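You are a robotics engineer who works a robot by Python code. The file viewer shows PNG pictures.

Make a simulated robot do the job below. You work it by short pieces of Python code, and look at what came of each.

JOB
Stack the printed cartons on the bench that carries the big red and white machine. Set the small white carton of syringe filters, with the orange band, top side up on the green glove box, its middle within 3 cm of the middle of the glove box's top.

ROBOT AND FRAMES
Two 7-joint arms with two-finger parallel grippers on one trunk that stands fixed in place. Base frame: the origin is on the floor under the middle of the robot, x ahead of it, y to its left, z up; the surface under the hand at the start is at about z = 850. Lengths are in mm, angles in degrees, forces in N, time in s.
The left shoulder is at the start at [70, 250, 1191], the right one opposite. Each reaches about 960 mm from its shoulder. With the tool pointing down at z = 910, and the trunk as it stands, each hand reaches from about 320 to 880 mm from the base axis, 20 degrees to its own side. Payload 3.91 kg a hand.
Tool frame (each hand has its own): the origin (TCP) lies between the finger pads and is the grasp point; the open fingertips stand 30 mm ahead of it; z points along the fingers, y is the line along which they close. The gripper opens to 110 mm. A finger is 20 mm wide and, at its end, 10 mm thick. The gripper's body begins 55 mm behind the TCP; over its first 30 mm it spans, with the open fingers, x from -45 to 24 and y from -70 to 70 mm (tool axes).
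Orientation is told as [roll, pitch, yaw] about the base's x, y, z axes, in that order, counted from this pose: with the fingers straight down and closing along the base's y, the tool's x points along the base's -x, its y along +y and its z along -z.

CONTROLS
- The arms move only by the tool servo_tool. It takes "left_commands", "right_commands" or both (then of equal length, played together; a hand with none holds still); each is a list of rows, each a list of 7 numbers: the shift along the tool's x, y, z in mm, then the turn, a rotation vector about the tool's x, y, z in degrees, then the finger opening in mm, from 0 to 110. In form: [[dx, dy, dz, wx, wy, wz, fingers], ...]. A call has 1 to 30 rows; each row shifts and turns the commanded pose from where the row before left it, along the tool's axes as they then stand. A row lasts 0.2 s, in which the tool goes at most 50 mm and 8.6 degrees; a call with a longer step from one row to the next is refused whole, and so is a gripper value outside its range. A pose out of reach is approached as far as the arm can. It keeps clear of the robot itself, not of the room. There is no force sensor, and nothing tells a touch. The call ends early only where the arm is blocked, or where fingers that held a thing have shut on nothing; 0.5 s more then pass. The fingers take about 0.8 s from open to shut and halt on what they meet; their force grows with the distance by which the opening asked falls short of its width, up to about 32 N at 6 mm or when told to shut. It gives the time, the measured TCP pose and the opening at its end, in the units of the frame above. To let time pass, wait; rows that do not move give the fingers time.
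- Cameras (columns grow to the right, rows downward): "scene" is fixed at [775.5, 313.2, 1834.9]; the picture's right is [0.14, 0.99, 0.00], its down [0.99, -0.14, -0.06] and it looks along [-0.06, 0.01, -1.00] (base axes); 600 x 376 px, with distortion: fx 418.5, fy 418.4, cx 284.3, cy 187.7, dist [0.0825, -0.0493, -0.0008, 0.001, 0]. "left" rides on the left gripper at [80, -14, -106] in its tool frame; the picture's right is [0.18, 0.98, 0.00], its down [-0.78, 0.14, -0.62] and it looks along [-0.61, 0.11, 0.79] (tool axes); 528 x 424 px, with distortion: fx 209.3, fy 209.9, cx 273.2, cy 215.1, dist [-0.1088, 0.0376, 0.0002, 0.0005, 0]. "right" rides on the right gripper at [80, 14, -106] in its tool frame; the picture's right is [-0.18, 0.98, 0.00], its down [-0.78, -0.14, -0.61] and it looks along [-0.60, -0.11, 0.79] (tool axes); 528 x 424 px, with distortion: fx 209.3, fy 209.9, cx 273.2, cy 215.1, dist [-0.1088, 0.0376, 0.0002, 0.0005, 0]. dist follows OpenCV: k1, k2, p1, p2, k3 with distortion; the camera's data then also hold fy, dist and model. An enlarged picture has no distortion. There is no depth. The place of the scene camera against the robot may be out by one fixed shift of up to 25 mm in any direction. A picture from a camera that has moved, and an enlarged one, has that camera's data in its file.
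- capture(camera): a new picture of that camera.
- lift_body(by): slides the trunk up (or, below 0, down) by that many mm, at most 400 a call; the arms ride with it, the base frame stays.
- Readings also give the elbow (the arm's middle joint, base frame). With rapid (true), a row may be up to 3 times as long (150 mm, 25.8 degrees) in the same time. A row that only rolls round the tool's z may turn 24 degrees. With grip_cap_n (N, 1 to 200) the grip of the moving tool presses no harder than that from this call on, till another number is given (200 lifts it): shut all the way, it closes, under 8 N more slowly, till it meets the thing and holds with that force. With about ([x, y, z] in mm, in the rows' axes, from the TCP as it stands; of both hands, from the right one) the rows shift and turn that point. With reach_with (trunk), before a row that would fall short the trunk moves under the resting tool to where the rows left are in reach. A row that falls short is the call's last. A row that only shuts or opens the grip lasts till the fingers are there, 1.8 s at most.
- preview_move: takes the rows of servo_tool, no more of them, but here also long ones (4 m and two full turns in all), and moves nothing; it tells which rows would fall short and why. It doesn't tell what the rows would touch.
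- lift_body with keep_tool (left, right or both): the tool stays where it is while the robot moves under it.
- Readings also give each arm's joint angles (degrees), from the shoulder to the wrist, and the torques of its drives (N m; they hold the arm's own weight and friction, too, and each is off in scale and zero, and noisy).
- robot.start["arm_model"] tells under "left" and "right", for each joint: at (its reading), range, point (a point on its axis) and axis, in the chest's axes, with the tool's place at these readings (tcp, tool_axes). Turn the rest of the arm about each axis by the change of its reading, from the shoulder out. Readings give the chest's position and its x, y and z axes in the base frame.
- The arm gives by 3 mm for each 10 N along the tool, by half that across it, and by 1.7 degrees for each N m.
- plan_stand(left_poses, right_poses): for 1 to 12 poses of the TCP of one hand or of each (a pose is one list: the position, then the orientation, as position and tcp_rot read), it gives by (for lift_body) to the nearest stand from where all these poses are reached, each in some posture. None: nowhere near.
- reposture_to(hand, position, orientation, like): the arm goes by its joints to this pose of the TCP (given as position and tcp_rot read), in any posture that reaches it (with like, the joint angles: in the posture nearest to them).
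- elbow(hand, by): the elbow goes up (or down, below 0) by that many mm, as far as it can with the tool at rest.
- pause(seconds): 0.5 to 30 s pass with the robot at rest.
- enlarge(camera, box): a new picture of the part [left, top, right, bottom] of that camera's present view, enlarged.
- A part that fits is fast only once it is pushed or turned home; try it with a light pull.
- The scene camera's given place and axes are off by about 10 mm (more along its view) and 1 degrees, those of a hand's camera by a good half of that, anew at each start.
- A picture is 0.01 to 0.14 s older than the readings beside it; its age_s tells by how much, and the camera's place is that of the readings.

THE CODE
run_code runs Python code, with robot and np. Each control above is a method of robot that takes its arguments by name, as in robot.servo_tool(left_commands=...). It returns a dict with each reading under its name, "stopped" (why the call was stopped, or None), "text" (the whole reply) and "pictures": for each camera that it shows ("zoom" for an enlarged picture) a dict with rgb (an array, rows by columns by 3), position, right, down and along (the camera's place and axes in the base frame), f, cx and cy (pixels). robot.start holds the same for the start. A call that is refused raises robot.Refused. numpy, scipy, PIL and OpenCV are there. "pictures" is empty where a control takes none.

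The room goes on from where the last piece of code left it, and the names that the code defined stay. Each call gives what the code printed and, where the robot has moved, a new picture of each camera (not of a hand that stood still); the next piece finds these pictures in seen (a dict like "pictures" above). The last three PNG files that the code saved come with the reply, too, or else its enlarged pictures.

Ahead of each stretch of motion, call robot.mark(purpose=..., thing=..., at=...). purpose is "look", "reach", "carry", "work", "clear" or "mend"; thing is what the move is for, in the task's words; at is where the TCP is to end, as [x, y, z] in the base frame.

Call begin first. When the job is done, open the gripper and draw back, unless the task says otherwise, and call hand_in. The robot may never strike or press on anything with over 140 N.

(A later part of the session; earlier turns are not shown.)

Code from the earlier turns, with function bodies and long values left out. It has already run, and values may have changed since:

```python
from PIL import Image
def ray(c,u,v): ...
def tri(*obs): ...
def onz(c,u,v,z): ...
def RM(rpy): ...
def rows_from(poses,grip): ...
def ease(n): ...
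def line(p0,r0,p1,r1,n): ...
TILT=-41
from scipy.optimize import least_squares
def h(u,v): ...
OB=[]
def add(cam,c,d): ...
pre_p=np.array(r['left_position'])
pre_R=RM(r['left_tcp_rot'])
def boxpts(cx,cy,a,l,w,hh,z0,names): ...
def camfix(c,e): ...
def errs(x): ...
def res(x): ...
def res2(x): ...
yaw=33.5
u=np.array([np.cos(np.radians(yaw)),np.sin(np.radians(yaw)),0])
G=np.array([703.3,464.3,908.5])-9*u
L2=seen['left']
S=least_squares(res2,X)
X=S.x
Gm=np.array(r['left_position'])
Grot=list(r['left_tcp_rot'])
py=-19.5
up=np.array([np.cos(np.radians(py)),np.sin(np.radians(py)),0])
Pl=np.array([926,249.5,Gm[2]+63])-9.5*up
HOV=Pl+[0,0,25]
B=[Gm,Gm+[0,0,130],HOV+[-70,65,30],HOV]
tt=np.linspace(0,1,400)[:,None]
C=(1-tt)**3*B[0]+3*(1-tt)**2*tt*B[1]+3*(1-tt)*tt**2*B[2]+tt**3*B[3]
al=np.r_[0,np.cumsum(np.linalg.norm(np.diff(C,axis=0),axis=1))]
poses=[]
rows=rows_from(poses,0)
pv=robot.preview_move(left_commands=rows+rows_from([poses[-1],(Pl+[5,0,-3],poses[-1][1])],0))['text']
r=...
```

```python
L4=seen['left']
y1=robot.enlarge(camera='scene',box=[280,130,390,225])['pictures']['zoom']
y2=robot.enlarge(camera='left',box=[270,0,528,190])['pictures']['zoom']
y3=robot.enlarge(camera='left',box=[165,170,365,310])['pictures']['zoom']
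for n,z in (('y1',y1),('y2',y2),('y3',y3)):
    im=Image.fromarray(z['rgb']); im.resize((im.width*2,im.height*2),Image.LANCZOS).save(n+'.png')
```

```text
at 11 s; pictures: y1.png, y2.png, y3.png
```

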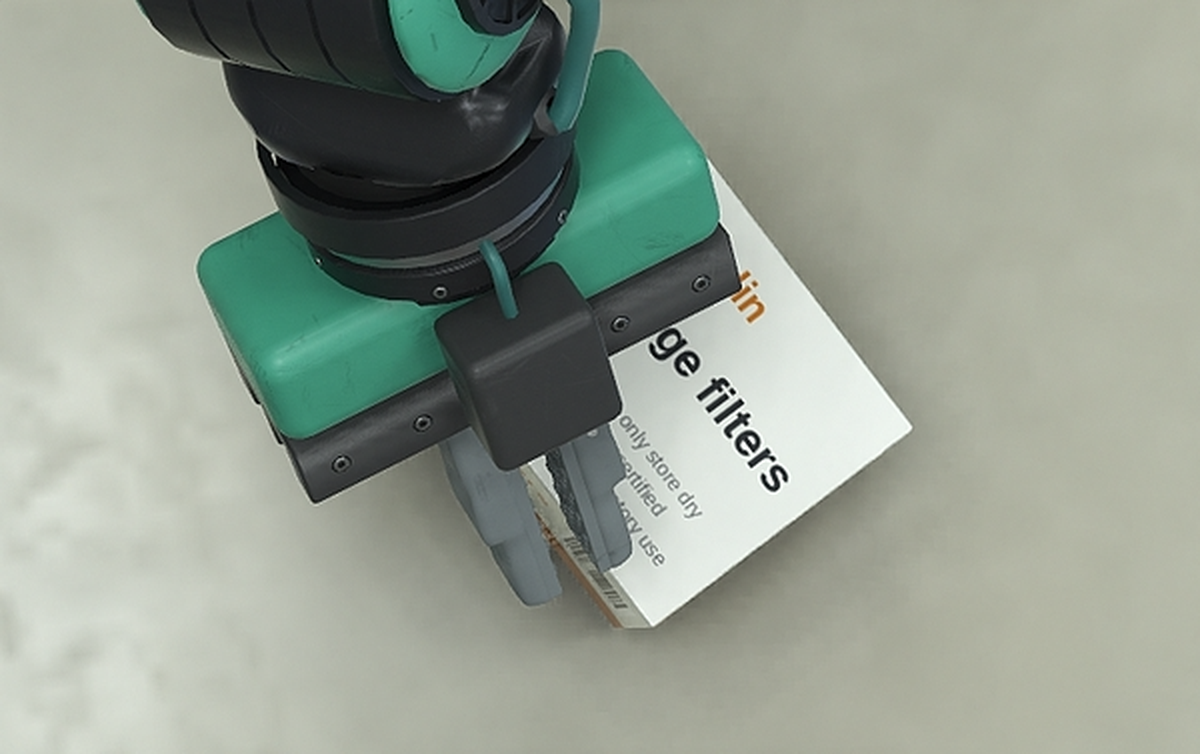

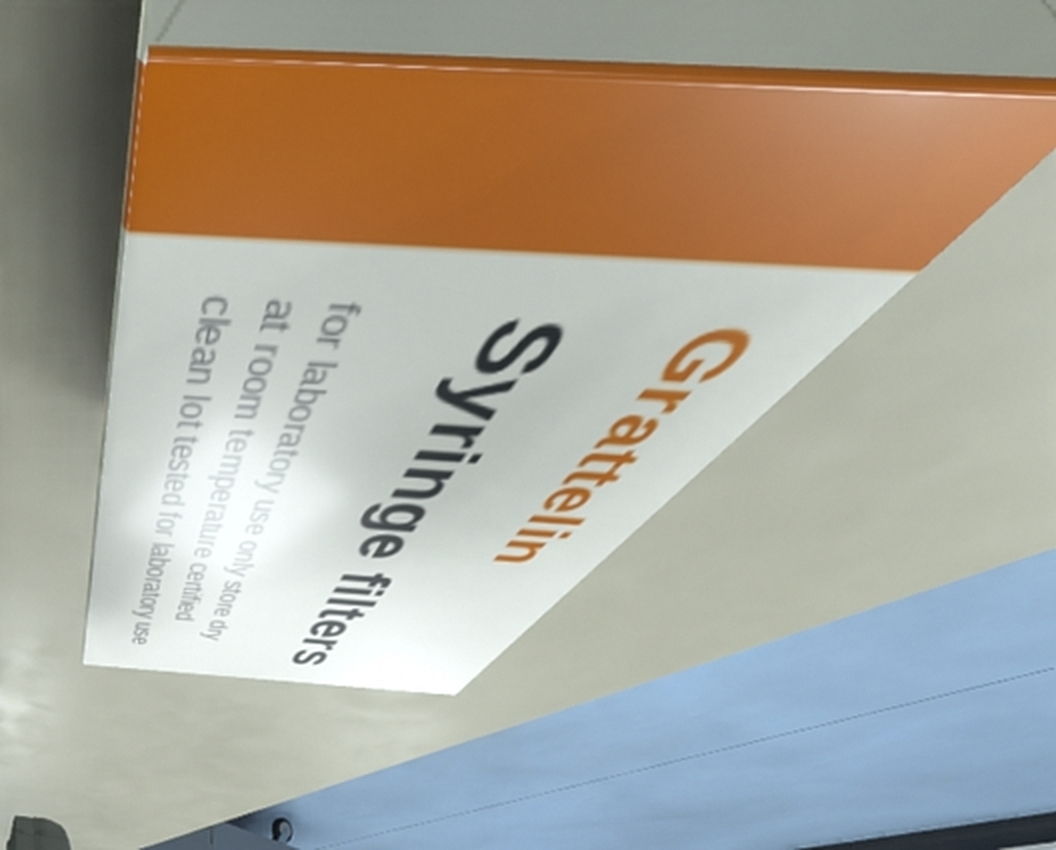

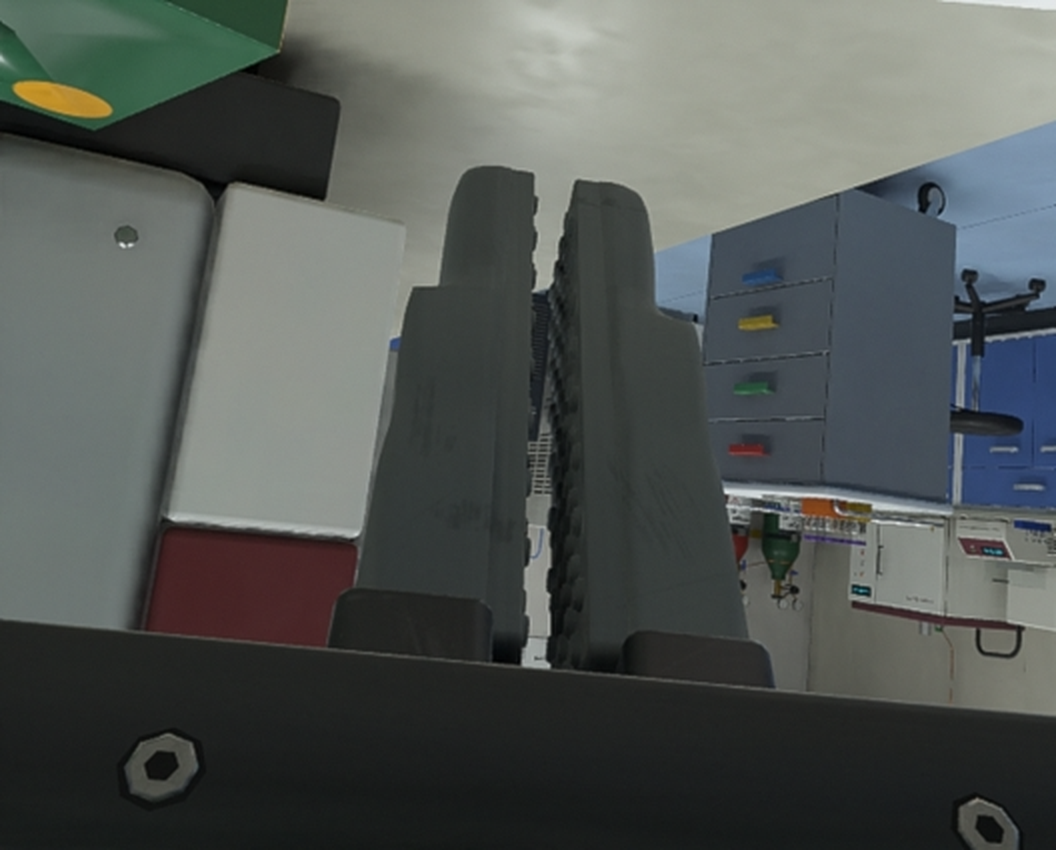

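```python
E=errs(X);top=X[12]+X[5]
cs=camfix(y1,E['s']);cl=camfix(y2,E['l'])
print('C',onz(cs,*h(913,428),top),onz(cl,*h(457,695),top),tri((cs,*h(913,428)),(cl,*h(457,695))))
print('D',onz(cs,*h(653,627),top),onz(cl,*h(84,664),top),tri((cs,*h(653,627)),(cl,*h(84,664))))
print('A',onz(cl,*h(143,53),top))
add('s',y1,{'c':h(913,428),'d':h(653,627),'d_':h(615,628)})
add('l',y2,{'c':h(457,695),'d':h(84,664),'a':h(143,53)})
add('l',y3,{'Q':h(281,50),'R':h(95,129)})
add('l',L4,{'Q_':(224,128)})
def res3(x):
    P={**boxpts(*x[0:6],x[12],'ABCD'),**boxpts(*x[6:12],x[12],'PQRS'),**boxpts(*x[33:36],*x[3:6],x[12],'abcd')}
    for s,n in((-1,'-'),(1,'+')):
        P['f'+n]=pre_p+pre_R@[-x[31],55.5*s,x[32]];P['g'+n]=pre_p+pre_R@[x[31],55.5*s,x[32]]
    E=errs(x);o=[]
    for cam,c,k,p in OB:
        q,d=ray(camfix(c,E[cam]),*p)
        o+=list(np.cross(P[k]-q,d)/0.9)
    o+=list(E['s']/[10,10,15,1,1,1])+list(E['l']/[4,4,5,.5,.5,.5])+list(E['r']/[4,4,5,.5,.5,.5])+[(x[31]-7)/3,(x[32]-30)/3]
    return np.array(o)
S=least_squares(res3,np.r_[X[:33],725,440,29]);X=S.x
print('carton',X[:6],'new',X[33:],'glove',X[6:12],'bench',X[12],errs(X),X[31:33],S.cost,np.abs(S.fun).max())
now=robot.capture(camera='left');print(now['text'])
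```

```text
C [751.7 507.5 927.6] [750.9 506.  927.6] (array([751.8, 507.6, 926.7]), array([0.2, 0.2]))
D [794.1 429.9 927.6] [792.8 429.1 927.6] (array([794.2, 429.9, 926.7]), array([0.1, 0.1]))
A [689.8 373.3 927.6]
carton [702.9 464.5  33.3 118.6  88.4  73.5] new [720.7 440.2  28.5] glove [924.2 250.2 -19.6 118.9 232.4  61.5] bench 853.9491073415486 {'s': array([-0.8,  6.3, 14.5, -0.4, -0.1,  0.4]), 'l': array([ 1.7, -7.1,  1.6,  0.8,  0.3,  0.4]), 'r': array([ 0.4, -3.2,  6. ,  0.6, -0.3,  0.3])} [ 9.5 24.7] 26.70081768616206 2.2005763044591395
taken
at 11 s; pictures: none, as the robot has not moved
```

```python
yaw2=28.5;u2=np.array([np.cos(np.radians(yaw2)),np.sin(np.radians(yaw2)),0])
G2=np.array([721,440.5,903.5])-4*u2
p0=np.array(r['left_position']);r0=np.array(r['left_tcp_rot'])
sm=lambda t:0.5-0.5*np.cos(np.pi*np.clip(t,0,1))
poses=[]
for t in np.linspace(0,1,17):
    a=sm(t/0.58);b=sm((t-0.35)/0.65)
    p=p0+(G2-p0)*[a,a,b]
    poses.append((p,RM(r0+(np.array([0,TILT,yaw2])-r0)*a)))
print(np.array([p for p,_ in poses]))
robot.mark(purpose='mend',thing='small white carton of syringe filters',at=[float(x) for x in G2])
r=robot.servo_tool(left_commands=rows_from(poses,110),grip_cap_n=200);print(r['text'])
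z=robot.enlarge(camera='scene',box=[280,115,400,225])['pictures']['zoom']
```

```text
[[ 758.2  400.2 1006.4]
 [ 757.   401.3 1006.4]
 [ 753.7  404.4 1006.4]
 [ 748.6  409.3 1006.4]
 [ 742.2  415.3 1006.4]
 [ 735.4  421.7 1006.4]
 [ 728.8  427.9 1006. ]
 [ 723.3  433.2 1001.9]
 [ 719.4  436.8  993.5]
 [ 717.6  438.5  981.6]
 [ 717.5  438.6  967.3]
 [ 717.5  438.6  951.8]
 [ 717.5  438.6  936.7]
 [ 717.5  438.6  923.2]
 [ 717.5  438.6  912.6]
 [ 717.5  438.6  905.8]
 [ 717.5  438.6  903.5]]
time: 14.4
left_position: [717.6, 439.0, 903.1]
left_tcp_rot: [0.0, -41.2, 28.6]
left_gripper_width: 109.9
left_joint angles: [53.2, 53.0, -58.3, 91.6, 31.5, -72.2, 66.5]
left_joint torques: [21.1, 9.41, 9.39, 4.1, -0.55, 0.32, -0.03]
left_elbow: [278.7, 557.0, 1049.2]
right_position: [598.7, 62.5, 1173.3]
right_tcp_rot: [0.0, 0.1, 0.0]
right_gripper_width: 110.1
right_joint angles: [91.4, 3.0, -64.3, 75.9, 84.6, -115.3, 72.0]
right_joint torques: [38.27, -0.33, 11.3, 0.72, 0.34, -0.28, -0.09]
right_elbow: [467.1, -253.5, 1210.5]
left joints allow a turn about the tool's z of: [260.0, -180.0]
trunk travel left (down, up): [-627.0, 313.0]
chest position: [5.2, 2.1, 1191.1]
chest axes: [[1.0, 0.0, -0.0043], [0.0, 1.0, -0.0017], [0.0043, 0.0017, 1.0]]
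at 14 s; pictures: scene, left, 088_zoom.png
```

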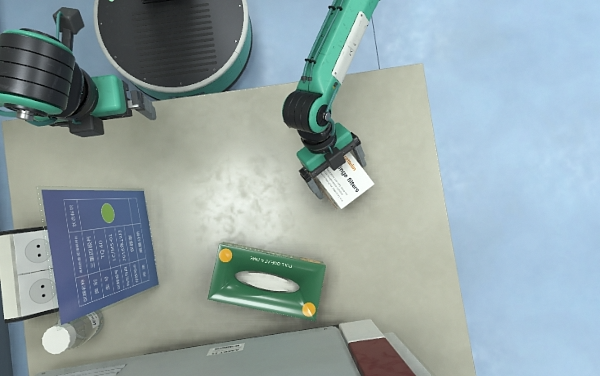

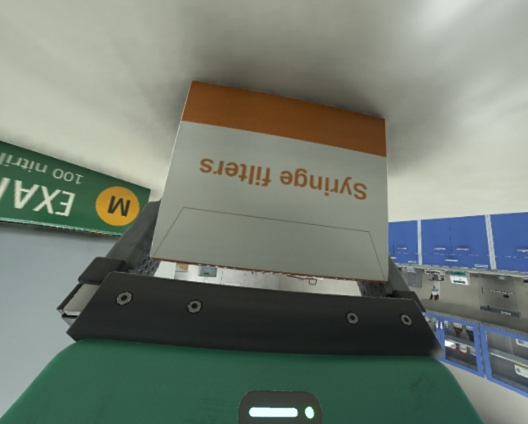

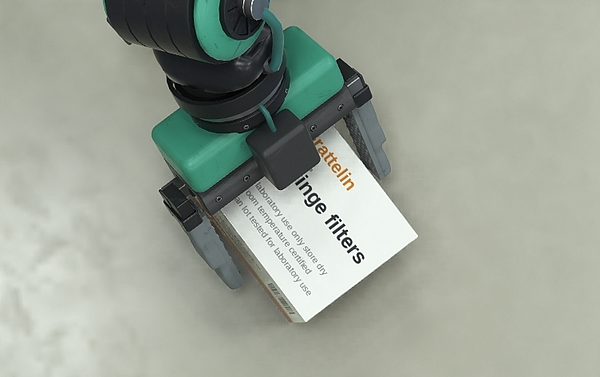

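```python
rg=robot.servo_tool(left_commands=[[0,0,0,0,0,0,0]]);print(rg['text'])
Lg=robot.capture(camera='left')['pictures']['left']
Gm=np.array(rg['left_position']);Grot=list(rg['left_tcp_rot'])
if rg['left_gripper_width']>80:
    robot.mark(purpose='carry',thing='small white carton of syringe filters',at=[float(x) for x in Gm+[0,0,15]])
    r=robot.servo_tool(left_commands=rows_from(line(Gm,Grot,Gm+[0,0,15],Grot,4),0));print(r['text'])
    Lh=robot.capture(camera='left')['pictures']['left']
    Image.fromarray(np.hstack([Lg['rgb'],Lh['rgb']])).save('cmp.png')
```

```text
time: 15.5
left_position: [717.7, 439.1, 903.5]
left_tcp_rot: [0.0, -40.9, 28.4]
left_gripper_width: 89.7
left_joint angles: [53.2, 53.0, -58.3, 91.5, 31.7, -72.3, 66.3]
left_joint torques: [21.66, 9.82, 9.98, 4.28, -0.59, 0.27, -0.02]
left_elbow: [278.7, 557.0, 1049.2]
right_position: [598.7, 62.6, 1173.3]
right_tcp_rot: [0.0, 0.1, 0.0]
right_gripper_width: 110.1
right_joint angles: [91.4, 3.0, -64.3, 75.9, 84.6, -115.3, 72.0]
right_joint torques: [37.83, -0.26, 11.4, 1.51, 0.25, -0.36, 0.0]
right_elbow: [467.1, -253.5, 1210.5]
left joints allow a turn about the tool's z of: [260.0, -180.0]
trunk travel left (down, up): [-627.0, 313.0]
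chest position: [5.3, 2.2, 1191.1]
chest axes: [[1.0, 0.0, -0.0045], [0.0, 1.0, -0.0017], [0.0045, 0.0017, 1.0]]
time: 16.8
left_position: [718.0, 437.3, 917.8]
left_tcp_rot: [0.0, -41.0, 28.5]
left_gripper_width: 89.7
left_joint angles: [54.1, 53.2, -57.6, 92.4, 32.5, -73.8, 65.7]
left_joint torques: [21.85, 9.74, 10.31, 4.37, -0.78, 0.31, -0.01]
left_elbow: [281.9, 561.2, 1053.8]
right_position: [598.8, 62.5, 1173.2]
right_tcp_rot: [0.0, 0.1, 0.0]
right_gripper_width: 110.1
right_joint angles: [91.4, 3.0, -64.3, 75.9, 84.6, -115.3, 72.0]
right_joint torques: [37.31, -0.78, 10.86, 1.49, 0.25, -0.18, -0.13]
right_elbow: [467.1, -253.5, 1210.5]
left joints allow a turn about the tool's z of: [260.0, -180.0]
trunk travel left (down, up): [-627.0, 313.0]
chest position: [5.4, 2.2, 1191.1]
chest axes: [[1.0, 0.0, -0.0045], [0.0, 1.0, -0.0018], [0.0045, 0.0018, 1.0]]
at 17 s; pictures: scene, left, cmp.png
```

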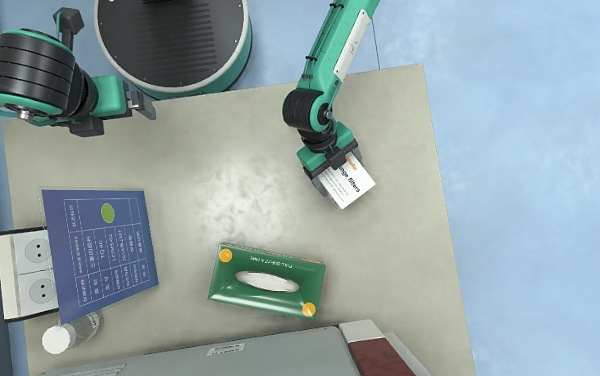

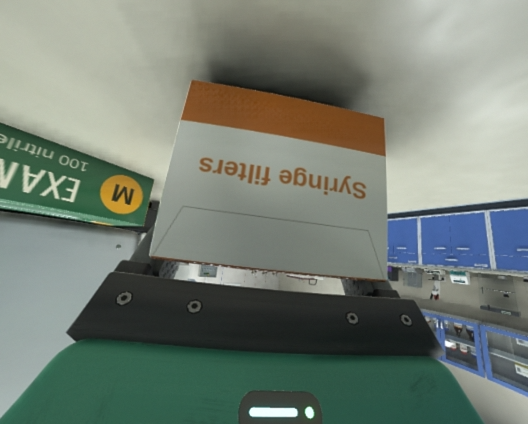

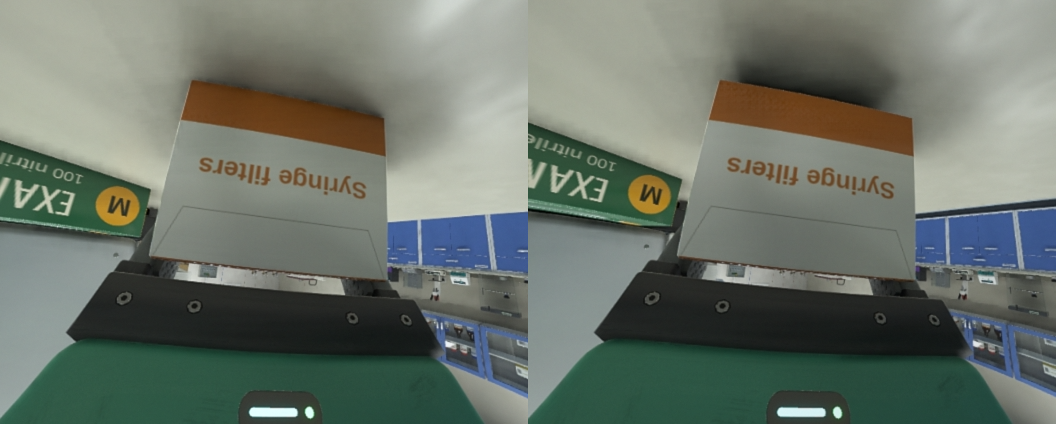

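```python
Pl=np.array([925.5,250,Gm[2]+62.5])-4*up
HOV=Pl+[0,0,20]
p0=np.array(r['left_position'])
B=[p0,p0+[0,0,100],HOV+[-70,65,20],HOV]
C=(1-tt)**3*B[0]+3*(1-tt)**2*tt*B[1]+3*(1-tt)*tt**2*B[2]+tt**3*B[3]
al=np.r_[0,np.cumsum(np.linalg.norm(np.diff(C,axis=0),axis=1))]
poses=[]
for s in ease(20):
    p=np.array([np.interp(s*al[-1],al,C[:,i]) for i in range(3)])
    k=np.linalg.norm((p-p0)[:2])/np.linalg.norm((HOV-p0)[:2])
    poses.append((p,RM([0,-41,28.5+(py-28.5)*k])))
rows=rows_from(poses,0)
pv=robot.preview_move(left_commands=rows+rows_from([poses[-1],(Pl+[3,0,-3],poses[-1][1])],0))['text'];print(pv,HOV)
if 'every row is in reach' in pv:
    robot.mark(purpose='carry',thing='small white carton of syringe filters',at=[float(x) for x in HOV])
    r=robot.servo_tool(left_commands=rows);print(r['text'])
```

```text
every row is in reach [921.7 251.3 986. ]
time: 21.3
left_position: [922.0, 252.8, 987.0]
left_tcp_rot: [0.1, -40.9, -19.3]
left_gripper_width: 89.7
left_joint angles: [74.7, 20.6, -57.0, 42.3, 62.7, -55.8, -4.6]
left_joint torques: [33.3, 2.03, 6.55, 5.99, 0.13, 0.91, -0.07]
left_elbow: [440.6, 377.3, 1102.7]
right_position: [598.7, 62.6, 1173.3]
right_tcp_rot: [0.0, 0.1, 0.0]
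right_gripper_width: 110.1
right_joint angles: [91.6, 2.9, -64.2, 75.9, 84.7, -115.5, 72.1]
right_joint torques: [37.55, 0.03, 10.55, 1.2, 0.1, -0.25, -0.11]
right_elbow: [467.6, -248.9, 1210.1]
left joints allow a turn about the tool's z of: [170.0, -190.0]
trunk travel left (down, up): [-627.0, 313.0]
chest position: [5.2, 1.8, 1190.8]
chest axes: [[1.0, 0.0, -0.0053], [0.0, 1.0, -0.0011], [0.0053, 0.0011, 1.0]]
at 21 s; pictures: scene, left
```

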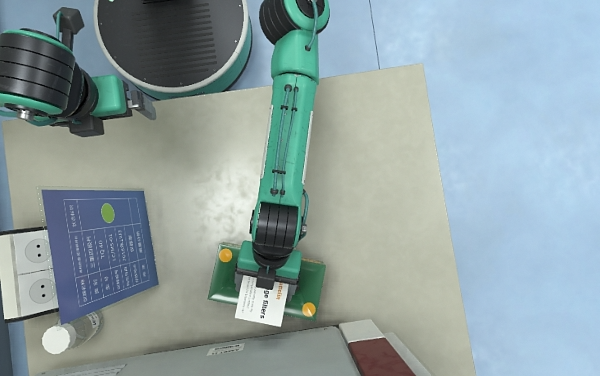

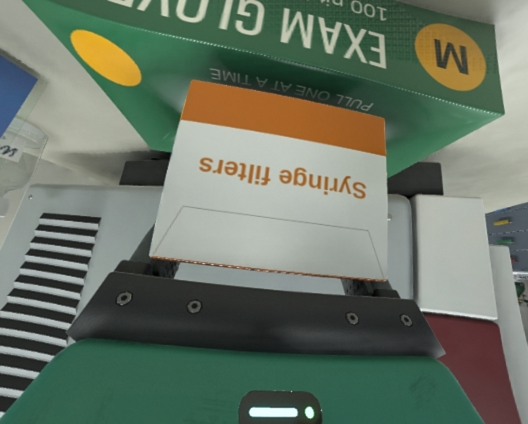

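```python
L5=seen['left']
w1=robot.enlarge(camera='scene',box=[195,235,345,340])['pictures']['zoom']
im=Image.fromarray(w1['rgb']); im.resize((im.width*2,im.height*2),Image.LANCZOS).save('w1.png')
E=errs(X);cl=camfix(L5,E['l'])
GB=boxpts(*X[6:12],X[12],'PQRS')
print('Q',GB['Q'],onz(cl,504,114,GB['Q'][2]),'Q_',GB['Q_'],onz(cl,494,25,X[12]))
for k,p in (('Q',(504,114)),('Q_',(494,25))):
    q,d=ray(cl,*p);t=np.linalg.norm((GB[k]-q)[:2])/np.linalg.norm(d[:2]);print(k,q+t*d)
zb_=X[12]+r['left_position'][2]-Gm[2]
print(onz(cl,191,80,zb_),onz(cl,384,118,zb_),(GB['P']+GB['Q'])/2)
```

```text
Q [907.3 379.6 915.4] [910.3 383.  915.4] Q_ [907.3 379.6 853.9] [909.9 383.1 853.9]
Q [906.9 380.1 918.1]
Q_ [906.7 380.3 858.3]
[854.8 229.7 937.4] [883.6 312.1 937.4] [868.3 270.2 915.4]
at 21 s; pictures: w1.png
```

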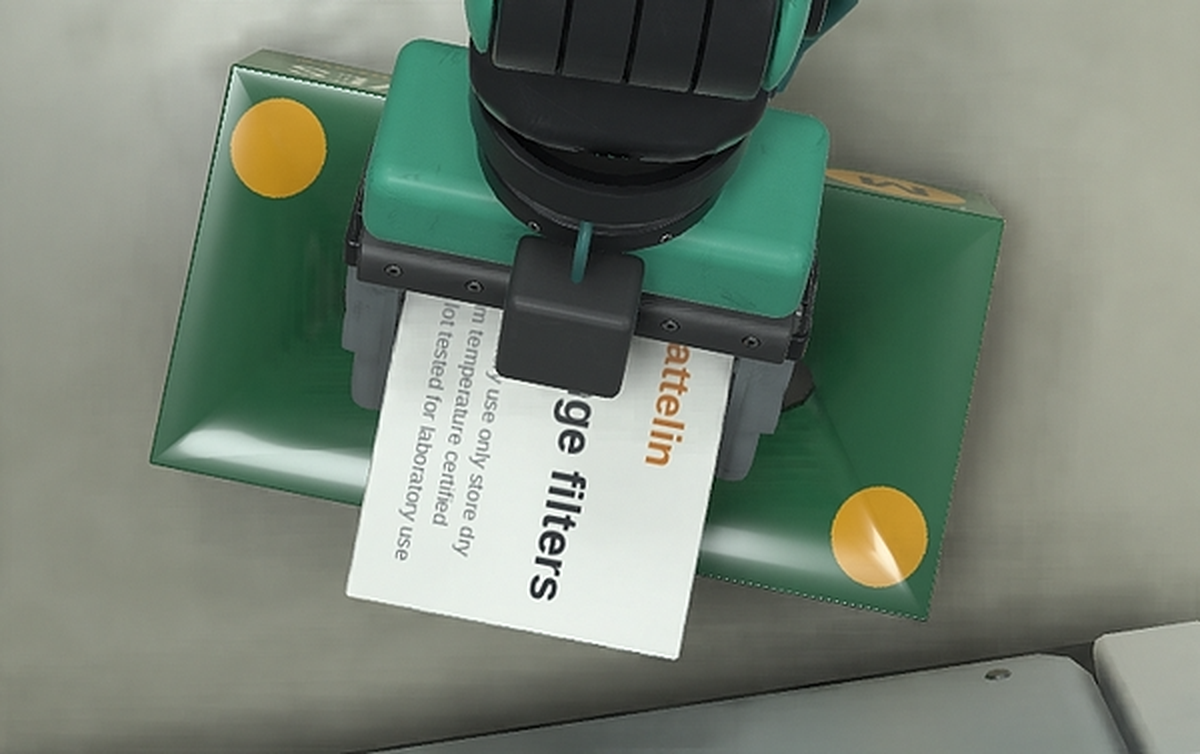

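```python
cs=camfix(w1,E['s']);zt=zb_+X[5]
far=(onz(cs,*h(346,595),zt)+onz(cs,*h(679,659),zt))/2
gfar=(onz(cs,*h(150,462),GB['Q'][2])+onz(cs,*h(928,621),GB['Q'][2]))/2
print(far,gfar)
p0=np.array(r['left_position'])
Pl=np.array([921,251.5,p0[2]-22])
robot.mark(purpose='carry',thing='small white carton of syringe filters',at=[float(x) for x in Pl])
r=robot.servo_tool(left_commands=rows_from(line(p0,r['left_tcp_rot'],Pl,r['left_tcp_rot'],6),0));print(r['text'])
```

```text
[ 979.7  228.9 1011. ] [979.8 230.3 915.4]
time: 22.7
left_position: [921.8, 251.3, 966.8]
left_tcp_rot: [0.0, -41.1, -19.4]
left_gripper_width: 89.7
left_joint angles: [73.1, 20.3, -56.7, 41.9, 62.3, -53.9, -5.0]
left_joint torques: [30.25, 1.92, 4.99, 4.87, -0.04, 0.58, -0.14]
left_elbow: [438.3, 371.6, 1093.1]
right_position: [598.2, 62.4, 1173.6]
right_tcp_rot: [0.0, 0.1, 0.0]
right_gripper_width: 110.1
right_joint angles: [91.6, 2.9, -64.2, 75.9, 84.7, -115.5, 72.1]
right_joint torques: [37.07, -0.38, 10.49, 0.14, 0.35, -0.22, 0.0]
right_elbow: [467.6, -248.9, 1210.1]
left joints allow a turn about the tool's z of: [170.0, -190.0]
trunk travel left (down, up): [-627.0, 313.0]
chest position: [5.7, 1.9, 1190.7]
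chest axes: [[1.0, 0.0, -0.0046], [0.0, 1.0, -0.001], [0.0046, 0.001, 1.0]]
at 23 s; pictures: scene, left
```

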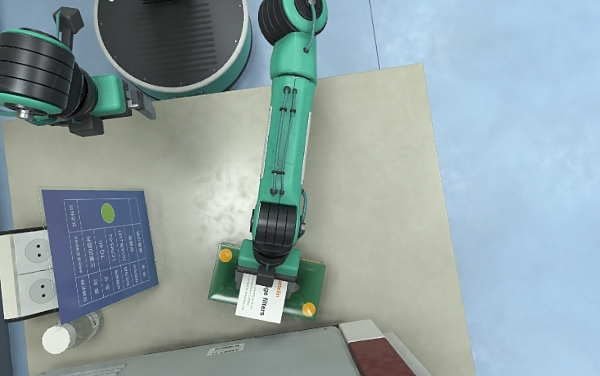

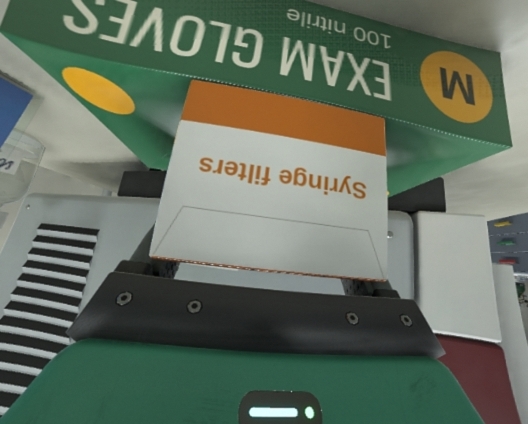

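```python
p0=np.array(r['left_position']);rr=r['left_tcp_rot']
END=p0-160*RM(rr)[:,2]
back=rows_from(line(p0,rr,END,rr,9),110)
pv=robot.preview_move(left_commands=back)['text'];print(pv)
robot.mark(purpose='clear',thing='small white carton of syringe filters',at=[float(x) for x in END])
ro=robot.servo_tool(left_commands=[[0,0,0,0,0,0,110]]);print(ro['left_gripper_width'],ro['left_position'])
if ro['left_gripper_width']>105 and 'every row is in reach' in pv:
    r=robot.servo_tool(left_commands=back);print(r['text'])
w2=robot.enlarge(camera='scene',box=[195,235,345,340])['pictures']['zoom']
im=Image.fromarray(w2['rgb']); im.resize((im.width*2,im.height*2),Image.LANCZOS).save('w2.png')
```

```text
every row is in reach
109.7 [921.1, 251.1, 964.9]
time: 25.6
left_position: [822.5, 285.8, 1086.9]
left_tcp_rot: [-0.1, -41.1, -19.4]
left_gripper_width: 109.7
left_joint angles: [74.0, 38.2, -55.1, 75.6, 63.0, -69.3, 10.6]
left_joint torques: [27.33, 2.92, 8.85, 3.54, -0.01, 0.54, -0.09]
left_elbow: [385.8, 483.7, 1113.3]
right_position: [598.7, 62.4, 1173.3]
right_tcp_rot: [0.0, 0.1, 0.0]
right_gripper_width: 110.1
right_joint angles: [91.5, 2.9, -64.2, 75.8, 84.7, -115.4, 72.0]
right_joint torques: [36.96, -0.69, 10.96, 1.38, 0.16, -0.26, -0.2]
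right_elbow: [467.6, -248.9, 1210.1]
left joints allow a turn about the tool's z of: [180.0, -220.0]
trunk travel left (down, up): [-627.0, 313.0]
chest position: [5.8, 2.4, 1190.7]
chest axes: [[1.0, 0.0, -0.0047], [0.0, 1.0, -0.0013], [0.0047, 0.0013, 1.0]]
at 26 s; pictures: scene, left, w2.png
```

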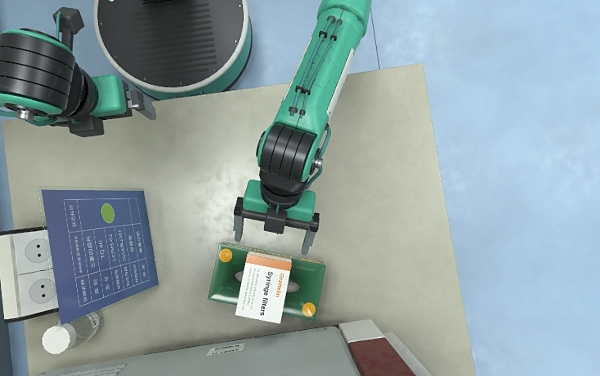

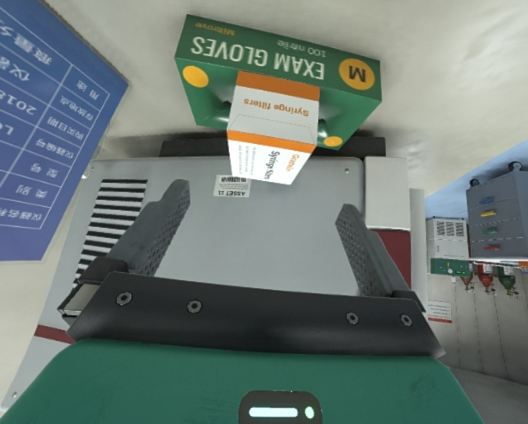

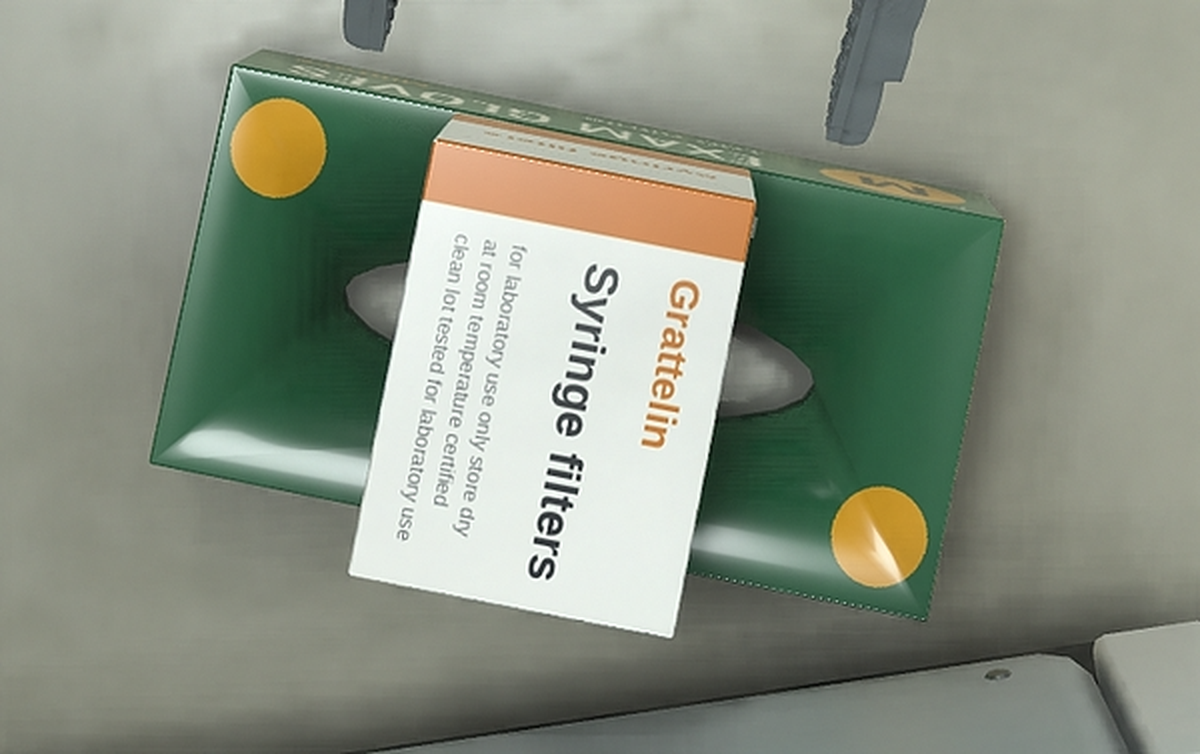

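```python
cs=camfix(w2,E['s']);zg=GB['Q'][2]
cc=np.mean([onz(cs,*h(*p),zg+X[5]) for p in [(436,139),(755,201),(673,638),(349,574)]],axis=0)
gc=np.mean([onz(cs,*h(*p),zg) for p in [(231,66),(1005,220),(928,621),(150,462)]],axis=0)
print(cc,gc,np.linalg.norm((cc-gc)[:2]),X[6:8])
```

```text
[923.6 246.9 989. ] [924.1 250.3 915.4] 3.460160415005351 [924.2 250.2]
at 26 s; pictures: none, as the robot has not moved
```

Request:
hand_in()

```text
Handed in.
```

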